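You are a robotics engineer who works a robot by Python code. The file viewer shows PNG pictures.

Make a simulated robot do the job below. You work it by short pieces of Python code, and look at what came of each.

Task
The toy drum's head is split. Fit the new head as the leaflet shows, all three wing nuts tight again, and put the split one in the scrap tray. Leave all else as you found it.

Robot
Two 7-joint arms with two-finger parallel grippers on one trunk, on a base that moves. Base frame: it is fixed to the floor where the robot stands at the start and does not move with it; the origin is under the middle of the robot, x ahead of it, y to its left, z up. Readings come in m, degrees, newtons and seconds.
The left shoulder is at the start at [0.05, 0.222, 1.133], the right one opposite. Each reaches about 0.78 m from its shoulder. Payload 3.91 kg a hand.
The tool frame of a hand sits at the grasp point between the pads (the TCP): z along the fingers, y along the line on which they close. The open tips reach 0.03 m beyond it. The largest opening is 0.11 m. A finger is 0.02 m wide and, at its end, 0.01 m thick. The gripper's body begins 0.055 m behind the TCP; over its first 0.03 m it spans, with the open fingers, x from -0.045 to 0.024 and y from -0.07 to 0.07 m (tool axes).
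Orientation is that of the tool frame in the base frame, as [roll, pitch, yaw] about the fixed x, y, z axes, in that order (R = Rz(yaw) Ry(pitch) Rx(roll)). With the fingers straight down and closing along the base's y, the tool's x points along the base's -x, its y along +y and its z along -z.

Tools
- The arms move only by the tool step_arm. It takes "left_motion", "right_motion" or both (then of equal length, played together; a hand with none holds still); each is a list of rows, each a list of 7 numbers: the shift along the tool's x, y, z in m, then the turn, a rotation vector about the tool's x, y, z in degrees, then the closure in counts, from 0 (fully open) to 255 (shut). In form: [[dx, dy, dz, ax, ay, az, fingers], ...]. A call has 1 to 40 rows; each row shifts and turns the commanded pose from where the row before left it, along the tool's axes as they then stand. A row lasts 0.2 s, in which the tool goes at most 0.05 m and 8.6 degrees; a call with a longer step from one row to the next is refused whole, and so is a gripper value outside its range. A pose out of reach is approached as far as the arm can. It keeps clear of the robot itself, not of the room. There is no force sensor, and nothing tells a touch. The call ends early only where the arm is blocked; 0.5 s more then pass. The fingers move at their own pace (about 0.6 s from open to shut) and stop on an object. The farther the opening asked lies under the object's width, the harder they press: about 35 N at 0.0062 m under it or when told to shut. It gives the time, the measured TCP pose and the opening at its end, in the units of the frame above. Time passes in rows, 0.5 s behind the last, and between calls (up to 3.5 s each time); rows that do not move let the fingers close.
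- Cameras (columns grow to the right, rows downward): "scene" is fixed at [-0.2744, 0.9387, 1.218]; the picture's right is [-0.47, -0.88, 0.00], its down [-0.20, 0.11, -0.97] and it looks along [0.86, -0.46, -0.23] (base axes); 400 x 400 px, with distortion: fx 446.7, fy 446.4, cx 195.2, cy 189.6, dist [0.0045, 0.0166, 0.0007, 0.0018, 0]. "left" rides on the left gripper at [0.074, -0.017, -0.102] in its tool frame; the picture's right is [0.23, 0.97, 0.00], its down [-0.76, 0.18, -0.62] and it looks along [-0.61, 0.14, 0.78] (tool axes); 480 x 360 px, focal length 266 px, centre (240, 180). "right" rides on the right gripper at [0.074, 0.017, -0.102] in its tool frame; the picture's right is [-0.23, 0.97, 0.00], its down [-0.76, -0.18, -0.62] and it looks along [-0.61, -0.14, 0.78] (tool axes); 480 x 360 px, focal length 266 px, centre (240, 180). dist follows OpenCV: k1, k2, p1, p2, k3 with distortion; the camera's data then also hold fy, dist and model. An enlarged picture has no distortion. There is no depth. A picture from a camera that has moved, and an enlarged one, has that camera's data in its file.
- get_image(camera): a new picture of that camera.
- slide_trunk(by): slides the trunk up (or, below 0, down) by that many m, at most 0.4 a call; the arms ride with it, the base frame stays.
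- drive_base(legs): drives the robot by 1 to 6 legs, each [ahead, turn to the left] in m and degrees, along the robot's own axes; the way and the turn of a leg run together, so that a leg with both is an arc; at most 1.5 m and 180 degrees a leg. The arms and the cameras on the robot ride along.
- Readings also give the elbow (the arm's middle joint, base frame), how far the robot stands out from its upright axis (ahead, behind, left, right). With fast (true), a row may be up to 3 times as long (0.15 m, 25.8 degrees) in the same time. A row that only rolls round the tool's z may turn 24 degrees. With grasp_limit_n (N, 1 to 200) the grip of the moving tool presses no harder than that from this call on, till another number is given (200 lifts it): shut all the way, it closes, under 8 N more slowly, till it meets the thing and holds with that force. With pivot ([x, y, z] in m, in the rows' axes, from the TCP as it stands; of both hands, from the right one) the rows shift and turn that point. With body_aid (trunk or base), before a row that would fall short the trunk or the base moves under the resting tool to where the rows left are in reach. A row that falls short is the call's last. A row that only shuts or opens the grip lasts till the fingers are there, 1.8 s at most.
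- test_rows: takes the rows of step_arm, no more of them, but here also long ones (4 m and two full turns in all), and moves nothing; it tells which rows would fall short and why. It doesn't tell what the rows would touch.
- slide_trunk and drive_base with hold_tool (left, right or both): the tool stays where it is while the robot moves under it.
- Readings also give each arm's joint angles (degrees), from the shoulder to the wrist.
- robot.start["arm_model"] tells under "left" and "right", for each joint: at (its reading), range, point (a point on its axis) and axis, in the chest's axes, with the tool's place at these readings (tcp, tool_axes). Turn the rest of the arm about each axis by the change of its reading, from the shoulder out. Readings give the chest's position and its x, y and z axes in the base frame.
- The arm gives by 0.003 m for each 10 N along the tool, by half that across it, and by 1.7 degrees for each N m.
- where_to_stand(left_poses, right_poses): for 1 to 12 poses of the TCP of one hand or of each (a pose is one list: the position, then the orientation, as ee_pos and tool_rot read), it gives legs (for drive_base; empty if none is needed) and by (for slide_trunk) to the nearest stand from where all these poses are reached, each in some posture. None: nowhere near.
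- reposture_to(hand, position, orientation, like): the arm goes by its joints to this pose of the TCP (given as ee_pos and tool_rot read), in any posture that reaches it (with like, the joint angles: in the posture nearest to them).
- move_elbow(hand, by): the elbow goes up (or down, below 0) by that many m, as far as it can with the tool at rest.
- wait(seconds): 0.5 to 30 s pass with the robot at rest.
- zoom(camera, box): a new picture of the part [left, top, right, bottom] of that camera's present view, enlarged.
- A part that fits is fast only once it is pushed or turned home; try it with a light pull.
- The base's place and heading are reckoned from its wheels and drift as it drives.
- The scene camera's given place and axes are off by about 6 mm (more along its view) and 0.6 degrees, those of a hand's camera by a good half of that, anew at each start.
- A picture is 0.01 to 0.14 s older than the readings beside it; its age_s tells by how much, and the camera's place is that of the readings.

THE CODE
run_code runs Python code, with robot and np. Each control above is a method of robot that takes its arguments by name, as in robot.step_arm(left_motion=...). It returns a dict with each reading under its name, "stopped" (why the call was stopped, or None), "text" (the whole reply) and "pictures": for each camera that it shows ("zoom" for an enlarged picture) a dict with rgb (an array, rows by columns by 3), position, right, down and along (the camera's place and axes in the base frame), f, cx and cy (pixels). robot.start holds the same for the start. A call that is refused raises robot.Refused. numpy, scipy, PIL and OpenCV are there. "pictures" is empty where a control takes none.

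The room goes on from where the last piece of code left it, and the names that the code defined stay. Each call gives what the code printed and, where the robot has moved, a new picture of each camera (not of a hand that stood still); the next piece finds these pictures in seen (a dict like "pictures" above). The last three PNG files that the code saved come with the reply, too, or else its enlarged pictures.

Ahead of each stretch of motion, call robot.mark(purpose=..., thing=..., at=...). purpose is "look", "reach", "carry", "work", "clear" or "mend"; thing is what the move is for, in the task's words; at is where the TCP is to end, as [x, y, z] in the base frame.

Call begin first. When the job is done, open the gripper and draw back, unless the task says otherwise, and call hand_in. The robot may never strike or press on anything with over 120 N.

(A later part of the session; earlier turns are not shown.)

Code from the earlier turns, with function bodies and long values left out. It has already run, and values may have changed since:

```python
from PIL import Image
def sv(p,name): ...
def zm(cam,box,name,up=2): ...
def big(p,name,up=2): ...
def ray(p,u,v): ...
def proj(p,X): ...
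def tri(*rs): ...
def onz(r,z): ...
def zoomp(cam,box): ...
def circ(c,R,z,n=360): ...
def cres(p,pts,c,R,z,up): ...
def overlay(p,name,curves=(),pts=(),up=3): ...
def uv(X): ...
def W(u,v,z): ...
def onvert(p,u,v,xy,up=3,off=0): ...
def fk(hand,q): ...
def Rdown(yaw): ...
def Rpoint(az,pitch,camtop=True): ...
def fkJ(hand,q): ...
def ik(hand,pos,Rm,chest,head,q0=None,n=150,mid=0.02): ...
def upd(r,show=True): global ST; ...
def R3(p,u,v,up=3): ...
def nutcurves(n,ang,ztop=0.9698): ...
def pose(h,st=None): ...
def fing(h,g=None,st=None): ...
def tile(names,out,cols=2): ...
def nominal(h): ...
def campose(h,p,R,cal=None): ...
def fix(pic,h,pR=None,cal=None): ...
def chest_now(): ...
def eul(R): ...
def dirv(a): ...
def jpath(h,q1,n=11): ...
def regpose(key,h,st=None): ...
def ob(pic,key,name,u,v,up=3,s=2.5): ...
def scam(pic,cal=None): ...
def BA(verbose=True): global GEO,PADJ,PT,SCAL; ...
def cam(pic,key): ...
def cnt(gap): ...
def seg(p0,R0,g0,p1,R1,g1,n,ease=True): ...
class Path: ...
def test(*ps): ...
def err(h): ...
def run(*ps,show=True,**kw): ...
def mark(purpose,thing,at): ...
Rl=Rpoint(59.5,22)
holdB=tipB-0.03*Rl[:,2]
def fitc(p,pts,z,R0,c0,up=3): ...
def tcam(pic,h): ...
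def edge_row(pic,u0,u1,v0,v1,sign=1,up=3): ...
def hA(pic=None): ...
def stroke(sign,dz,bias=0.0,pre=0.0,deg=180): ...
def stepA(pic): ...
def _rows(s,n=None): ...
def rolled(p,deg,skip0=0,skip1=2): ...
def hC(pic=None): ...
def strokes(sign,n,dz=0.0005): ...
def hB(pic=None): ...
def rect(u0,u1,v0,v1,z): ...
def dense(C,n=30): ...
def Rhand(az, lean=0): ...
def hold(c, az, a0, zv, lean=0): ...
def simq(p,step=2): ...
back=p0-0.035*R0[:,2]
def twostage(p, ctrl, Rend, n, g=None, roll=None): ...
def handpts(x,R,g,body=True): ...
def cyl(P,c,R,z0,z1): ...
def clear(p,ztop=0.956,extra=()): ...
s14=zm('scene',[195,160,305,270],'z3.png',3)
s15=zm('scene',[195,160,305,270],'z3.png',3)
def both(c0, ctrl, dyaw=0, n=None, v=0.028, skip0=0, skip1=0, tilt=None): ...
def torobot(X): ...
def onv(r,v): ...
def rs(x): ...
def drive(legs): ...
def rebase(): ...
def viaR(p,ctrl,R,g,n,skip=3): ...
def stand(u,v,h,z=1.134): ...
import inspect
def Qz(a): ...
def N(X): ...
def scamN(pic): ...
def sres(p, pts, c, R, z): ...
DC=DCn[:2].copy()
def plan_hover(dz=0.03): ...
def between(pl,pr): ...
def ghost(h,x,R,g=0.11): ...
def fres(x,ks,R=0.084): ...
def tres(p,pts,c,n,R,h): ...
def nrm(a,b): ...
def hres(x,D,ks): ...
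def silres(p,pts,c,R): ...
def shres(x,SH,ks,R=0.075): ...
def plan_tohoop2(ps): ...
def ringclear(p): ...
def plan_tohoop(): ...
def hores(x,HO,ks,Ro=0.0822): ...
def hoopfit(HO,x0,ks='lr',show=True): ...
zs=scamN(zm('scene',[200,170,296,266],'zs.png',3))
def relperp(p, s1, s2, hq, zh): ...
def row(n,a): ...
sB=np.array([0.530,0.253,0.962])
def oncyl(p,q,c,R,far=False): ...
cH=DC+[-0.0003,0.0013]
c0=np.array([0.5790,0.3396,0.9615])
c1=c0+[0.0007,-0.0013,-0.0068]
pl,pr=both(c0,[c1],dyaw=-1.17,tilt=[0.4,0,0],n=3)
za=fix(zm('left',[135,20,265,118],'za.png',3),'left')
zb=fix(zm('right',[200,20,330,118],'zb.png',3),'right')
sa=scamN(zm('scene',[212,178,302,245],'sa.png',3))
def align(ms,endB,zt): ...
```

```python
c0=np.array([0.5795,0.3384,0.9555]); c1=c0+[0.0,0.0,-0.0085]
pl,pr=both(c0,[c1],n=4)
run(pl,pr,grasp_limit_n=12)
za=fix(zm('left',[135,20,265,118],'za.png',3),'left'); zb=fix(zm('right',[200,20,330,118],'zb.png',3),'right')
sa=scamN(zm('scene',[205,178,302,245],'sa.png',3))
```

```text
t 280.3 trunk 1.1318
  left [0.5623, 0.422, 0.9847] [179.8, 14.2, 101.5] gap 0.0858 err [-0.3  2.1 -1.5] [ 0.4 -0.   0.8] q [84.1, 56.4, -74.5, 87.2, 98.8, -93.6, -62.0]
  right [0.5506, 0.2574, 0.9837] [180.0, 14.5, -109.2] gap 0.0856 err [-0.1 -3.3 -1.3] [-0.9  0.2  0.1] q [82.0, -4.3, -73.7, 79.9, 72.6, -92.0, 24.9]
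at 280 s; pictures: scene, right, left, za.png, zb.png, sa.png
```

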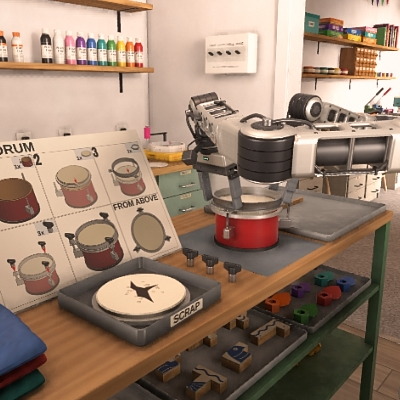

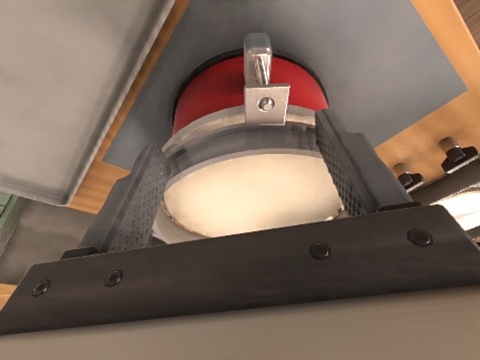

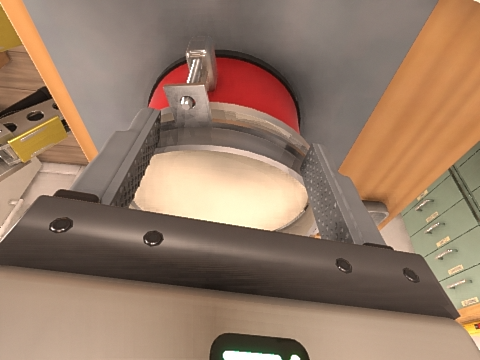

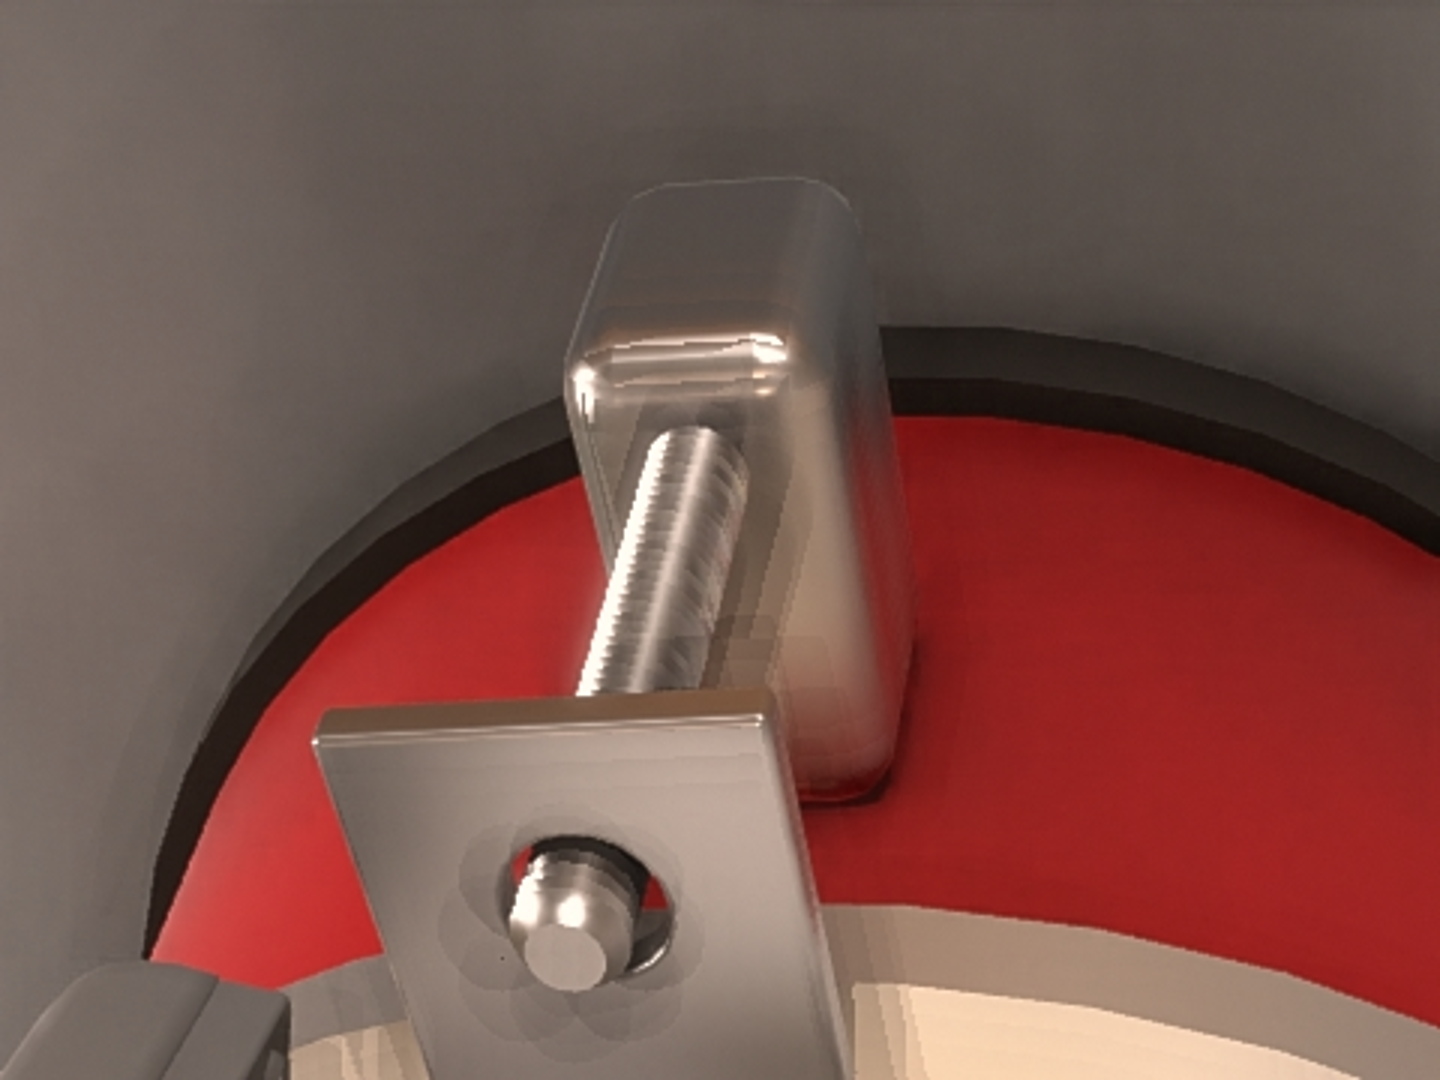

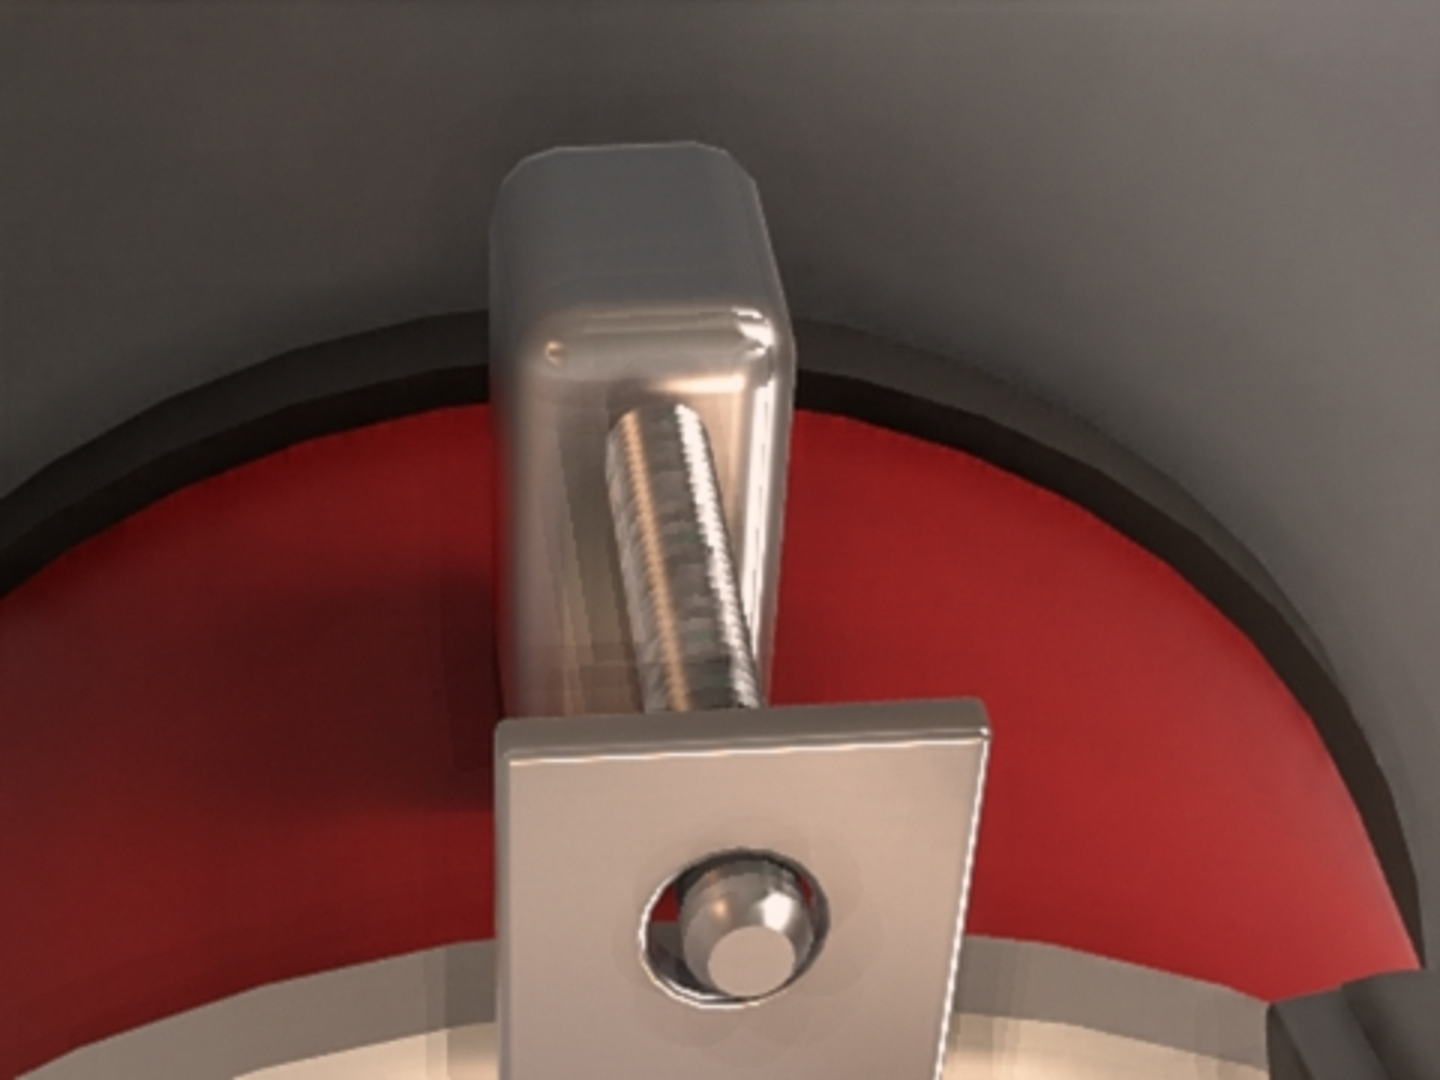

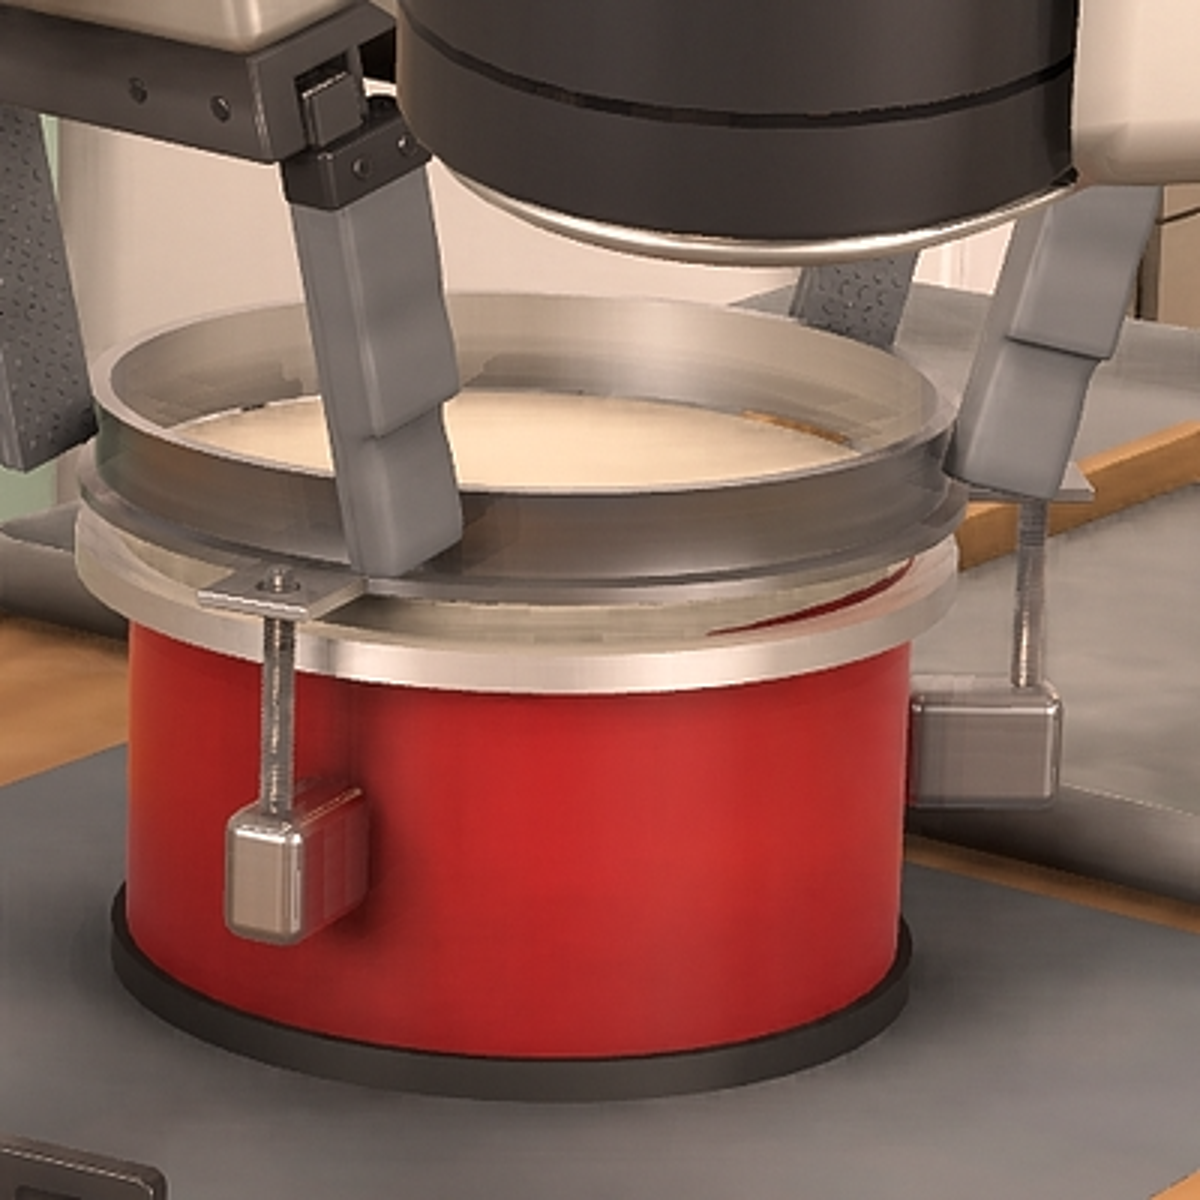

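```python
c0=np.array([0.5795,0.3384,0.947]); c1=c0+[0.0004,0.0001,-0.0112]
pl,pr=both(c0,[c0+[0.0006,0.0002,-0.002],c1],n=5)
run(pl,pr,grasp_limit_n=12)
zl=fix(zm('left',[110,45,370,240],'zl.png',3),'left'); zr=fix(zm('right',[110,45,370,240],'zr.png',3),'right')
sa=scamN(zm('scene',[205,178,302,245],'sa.png',3))
```

```text
t 281.5 trunk 1.132
  left [0.563, 0.4219, 0.9757] [179.6, 14.4, 101.4] gap 0.0859 err [-0.   1.9  0.7] [ 0.3 -0.3  0.8] q [82.9, 56.6, -74.7, 87.5, 98.2, -92.3, -62.3]
  right [0.552, 0.256, 0.9736] [-179.9, 14.5, -109.1] gap 0.0856 err [ 0.9 -4.8 -0.2] [-0.9  0.1  0.1] q [81.0, -4.0, -74.5, 80.2, 71.6, -91.0, 24.9]
at 282 s; pictures: scene, right, left, zl.png, zr.png, sa.png
```

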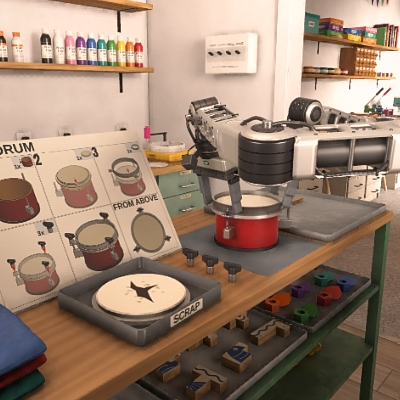

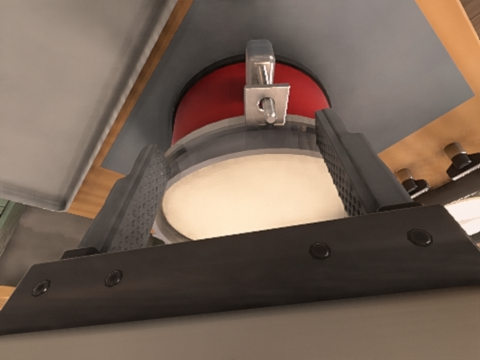

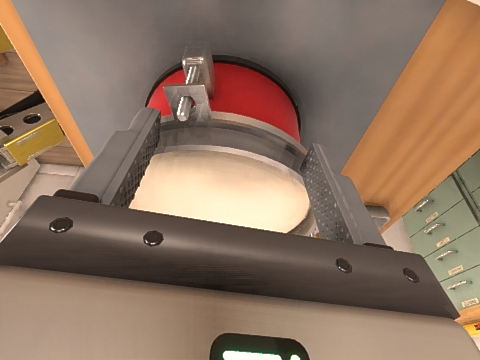

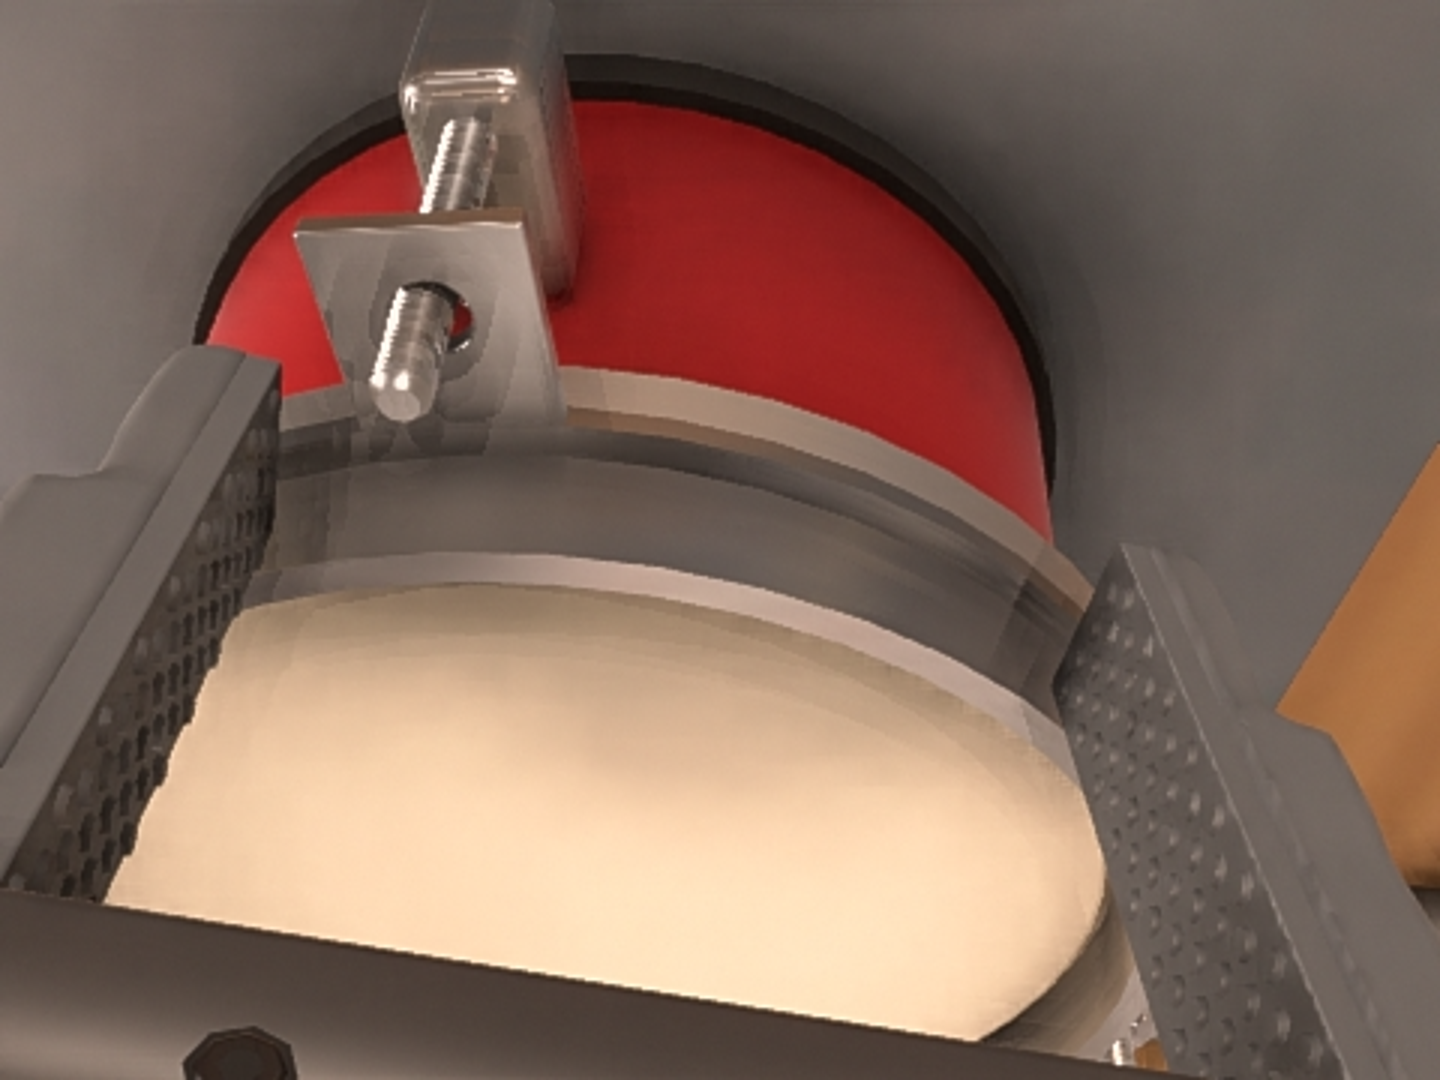

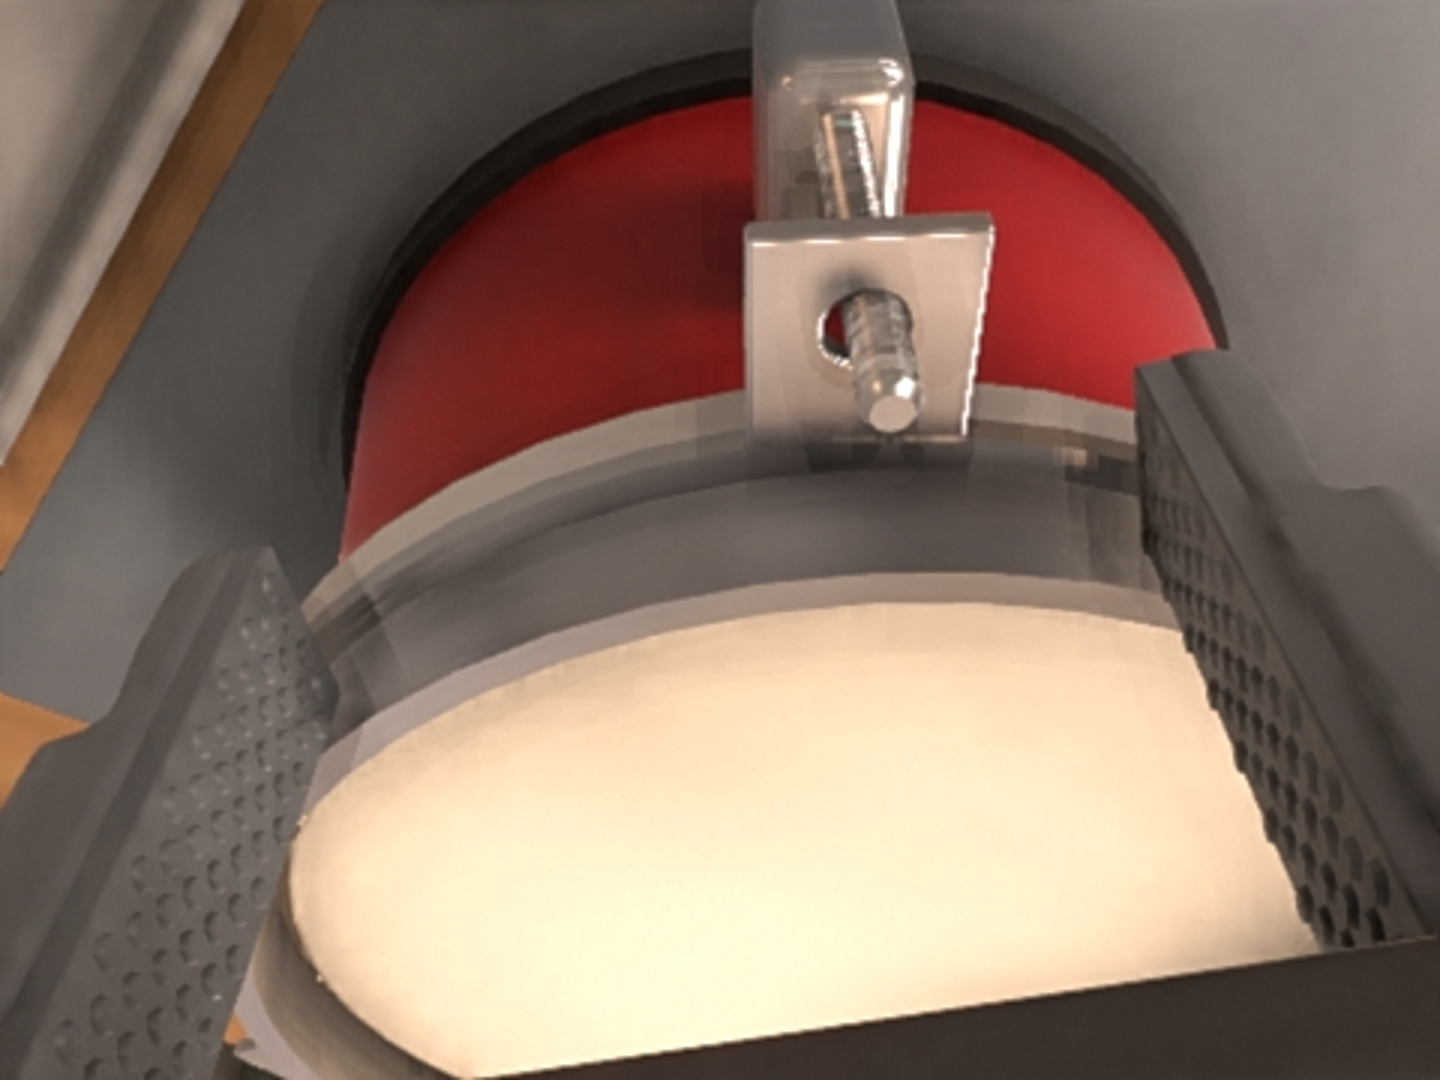

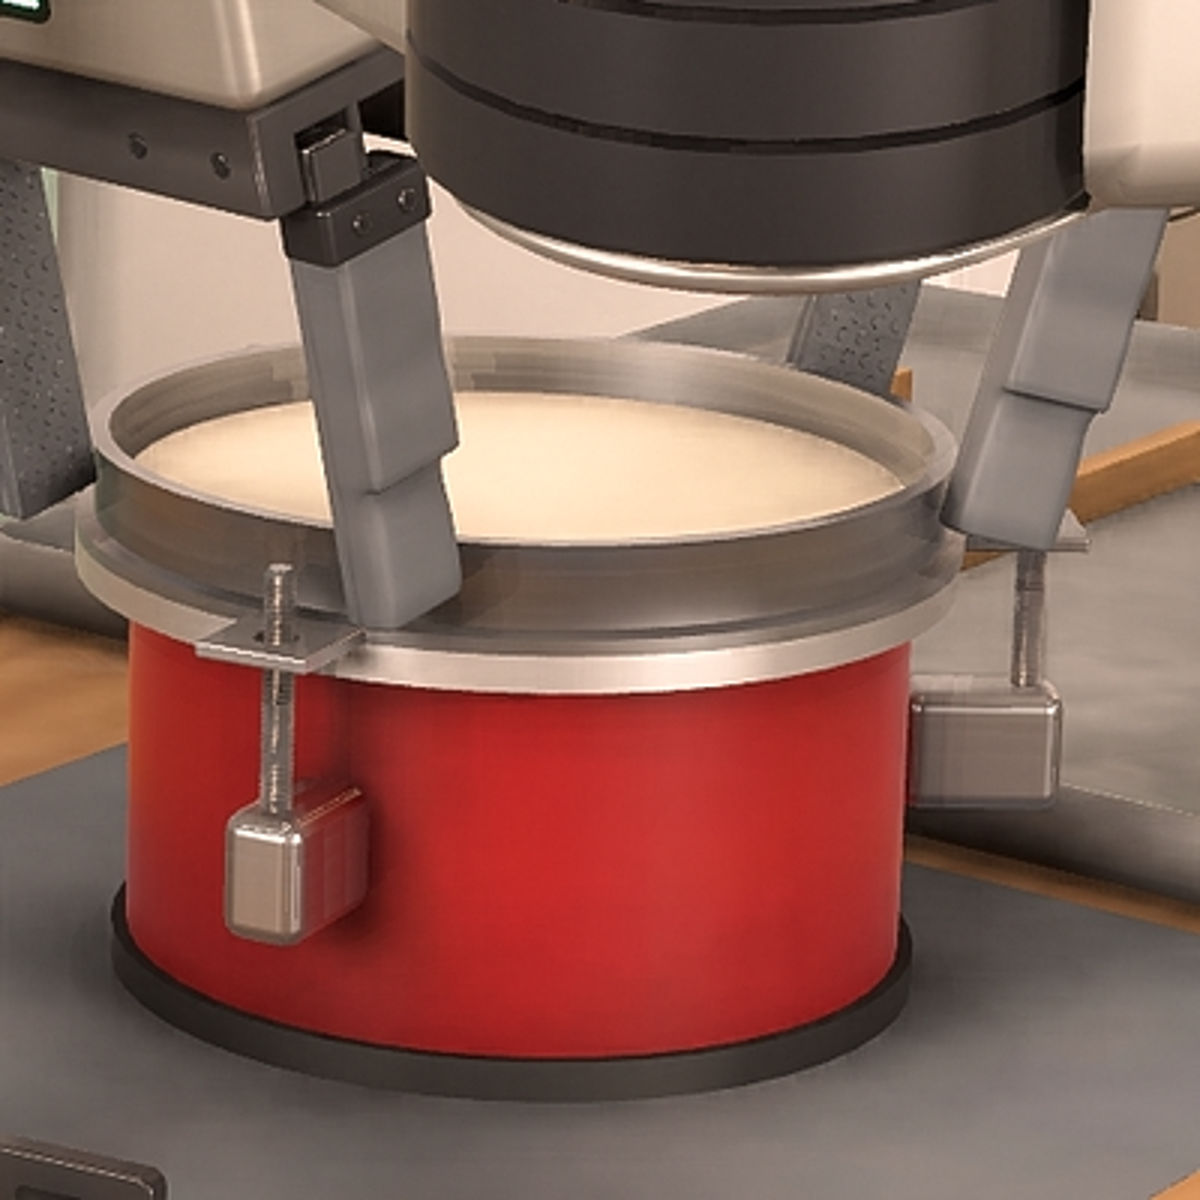

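```python
cH=DC+[0.001,0.0]
print('flange bottom',[oncyl(sa,q,cH,0.085) for q in [(120,586),(480,655),(600,655),(750,641),(880,610)]])
print('ring bottom',[oncyl(sa,q,DC+[0.0016,0.0005],0.084) for q in [(120,617),(480,691),(600,693),(750,679),(880,647)]])
print('top outer far',[oncyl(sa,q,cH,0.0824,True) for q in [(150,381),(280,349),(480,336),(620,339),(780,360),(880,391)]])
for k in ['s13','s14','s15','s16']:
    p=globals()[k]; print(k,p['rgb'].shape,p['f'],p['cx'],p['cy'])
big(s15,'o15.png',3); big(s14,'o14.png',3)
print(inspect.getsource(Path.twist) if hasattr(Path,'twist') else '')
print(holdB,Rl,back if 'back' in globals() else None)
```

```text
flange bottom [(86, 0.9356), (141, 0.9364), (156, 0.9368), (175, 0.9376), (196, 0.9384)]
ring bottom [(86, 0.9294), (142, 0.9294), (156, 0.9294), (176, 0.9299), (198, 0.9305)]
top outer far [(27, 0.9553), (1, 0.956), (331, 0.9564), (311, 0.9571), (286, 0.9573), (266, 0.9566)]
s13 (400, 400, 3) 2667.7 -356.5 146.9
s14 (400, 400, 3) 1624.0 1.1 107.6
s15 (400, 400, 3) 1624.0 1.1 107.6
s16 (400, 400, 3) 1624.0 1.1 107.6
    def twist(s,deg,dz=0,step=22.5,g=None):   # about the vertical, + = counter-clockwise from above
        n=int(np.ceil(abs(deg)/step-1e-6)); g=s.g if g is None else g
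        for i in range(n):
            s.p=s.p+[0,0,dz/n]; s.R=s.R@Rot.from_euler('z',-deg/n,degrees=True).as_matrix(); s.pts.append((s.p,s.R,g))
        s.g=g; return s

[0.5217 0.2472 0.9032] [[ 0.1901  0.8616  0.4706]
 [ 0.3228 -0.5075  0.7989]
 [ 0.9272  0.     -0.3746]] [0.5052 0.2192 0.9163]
at 282 s; pictures: o15.png, o14.png
```

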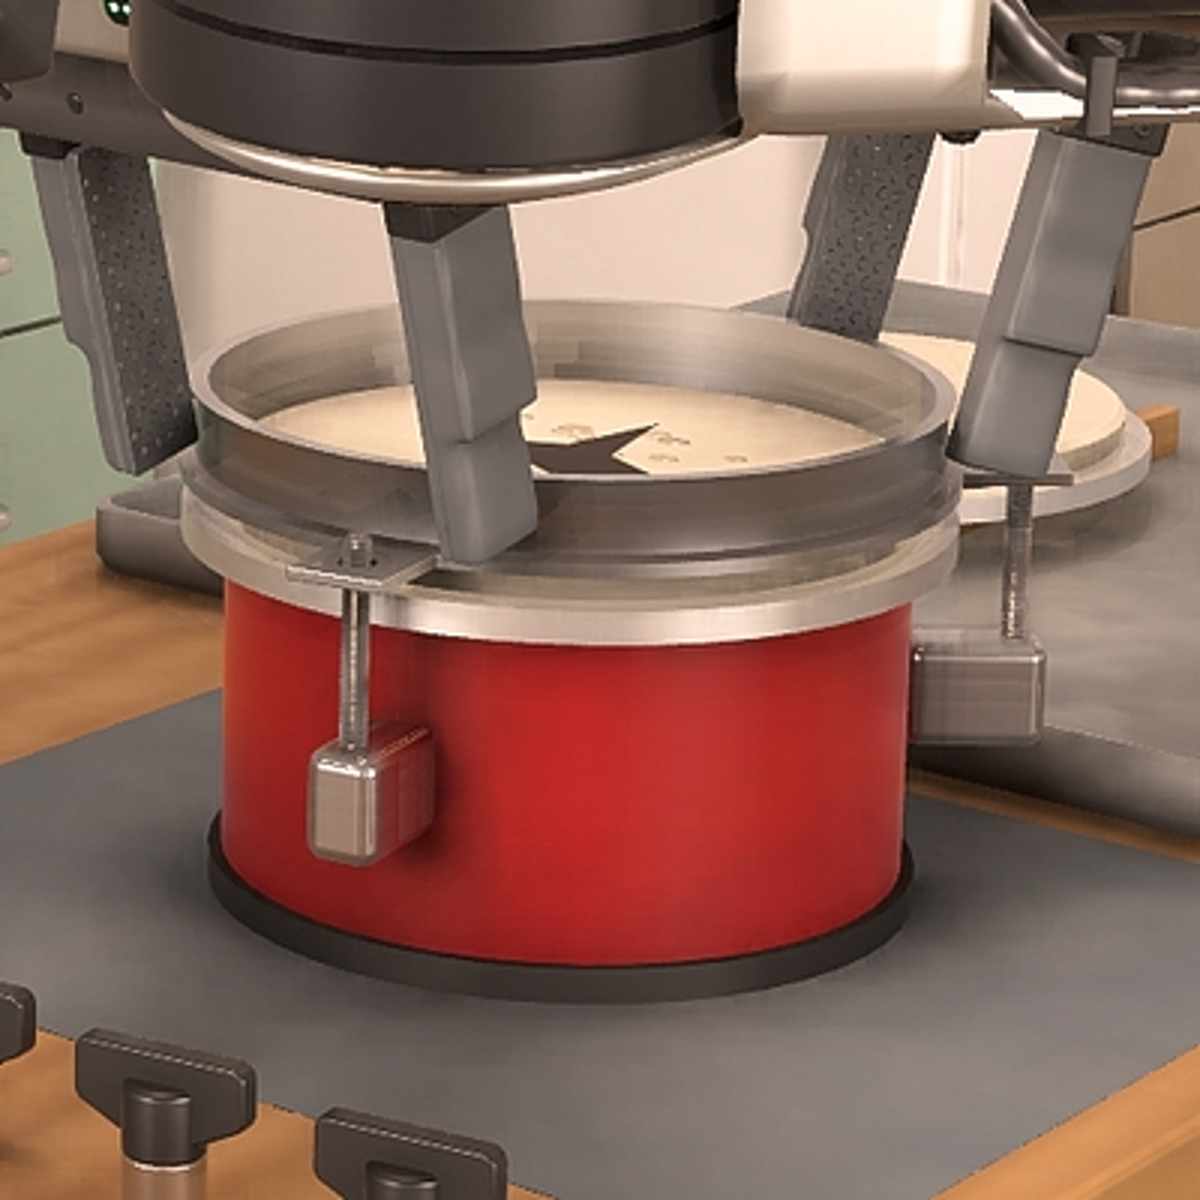

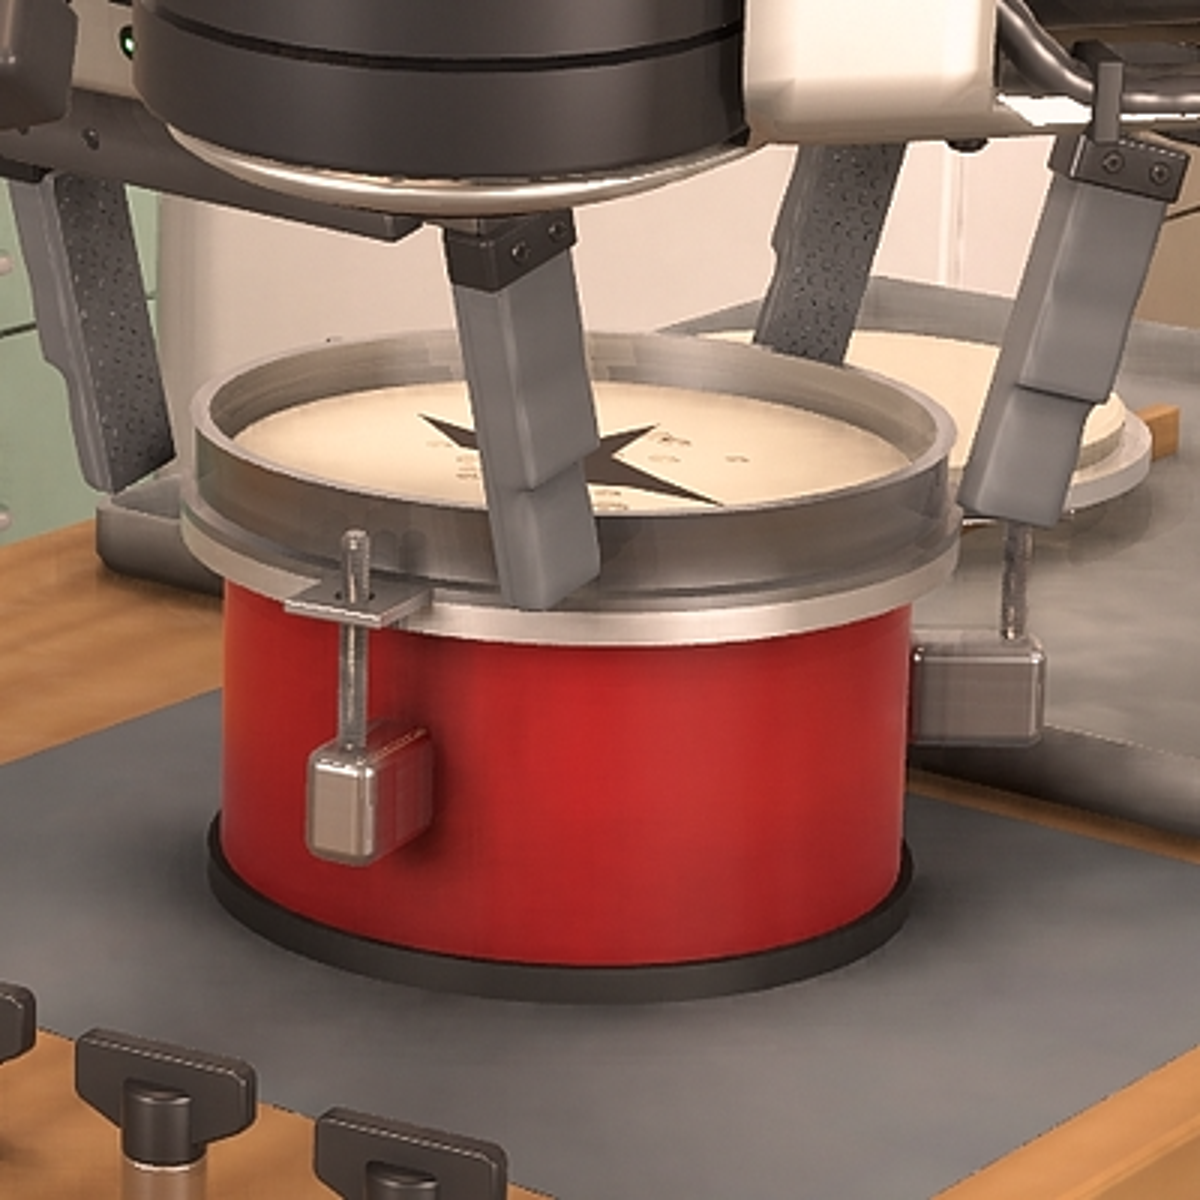

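```python
sN=zm('scene',[195,160,305,270],'n.png',3)
a=Image.open('o14.png').crop((150,300,1100,760)); b=Image.open('n.png').crop((150,300,1100,760)); T=Image.new('RGB',(950,920)); T.paste(a,(0,0)); T.paste(b,(0,460)); T.save('cmp.png')
zm('scene',[0,135,185,320],'leaf.png',3); zm('scene',[0,205,110,315],'leaf2.png',3);
```

```text
at 282 s; pictures: cmp.png, leaf.png, leaf2.png
```

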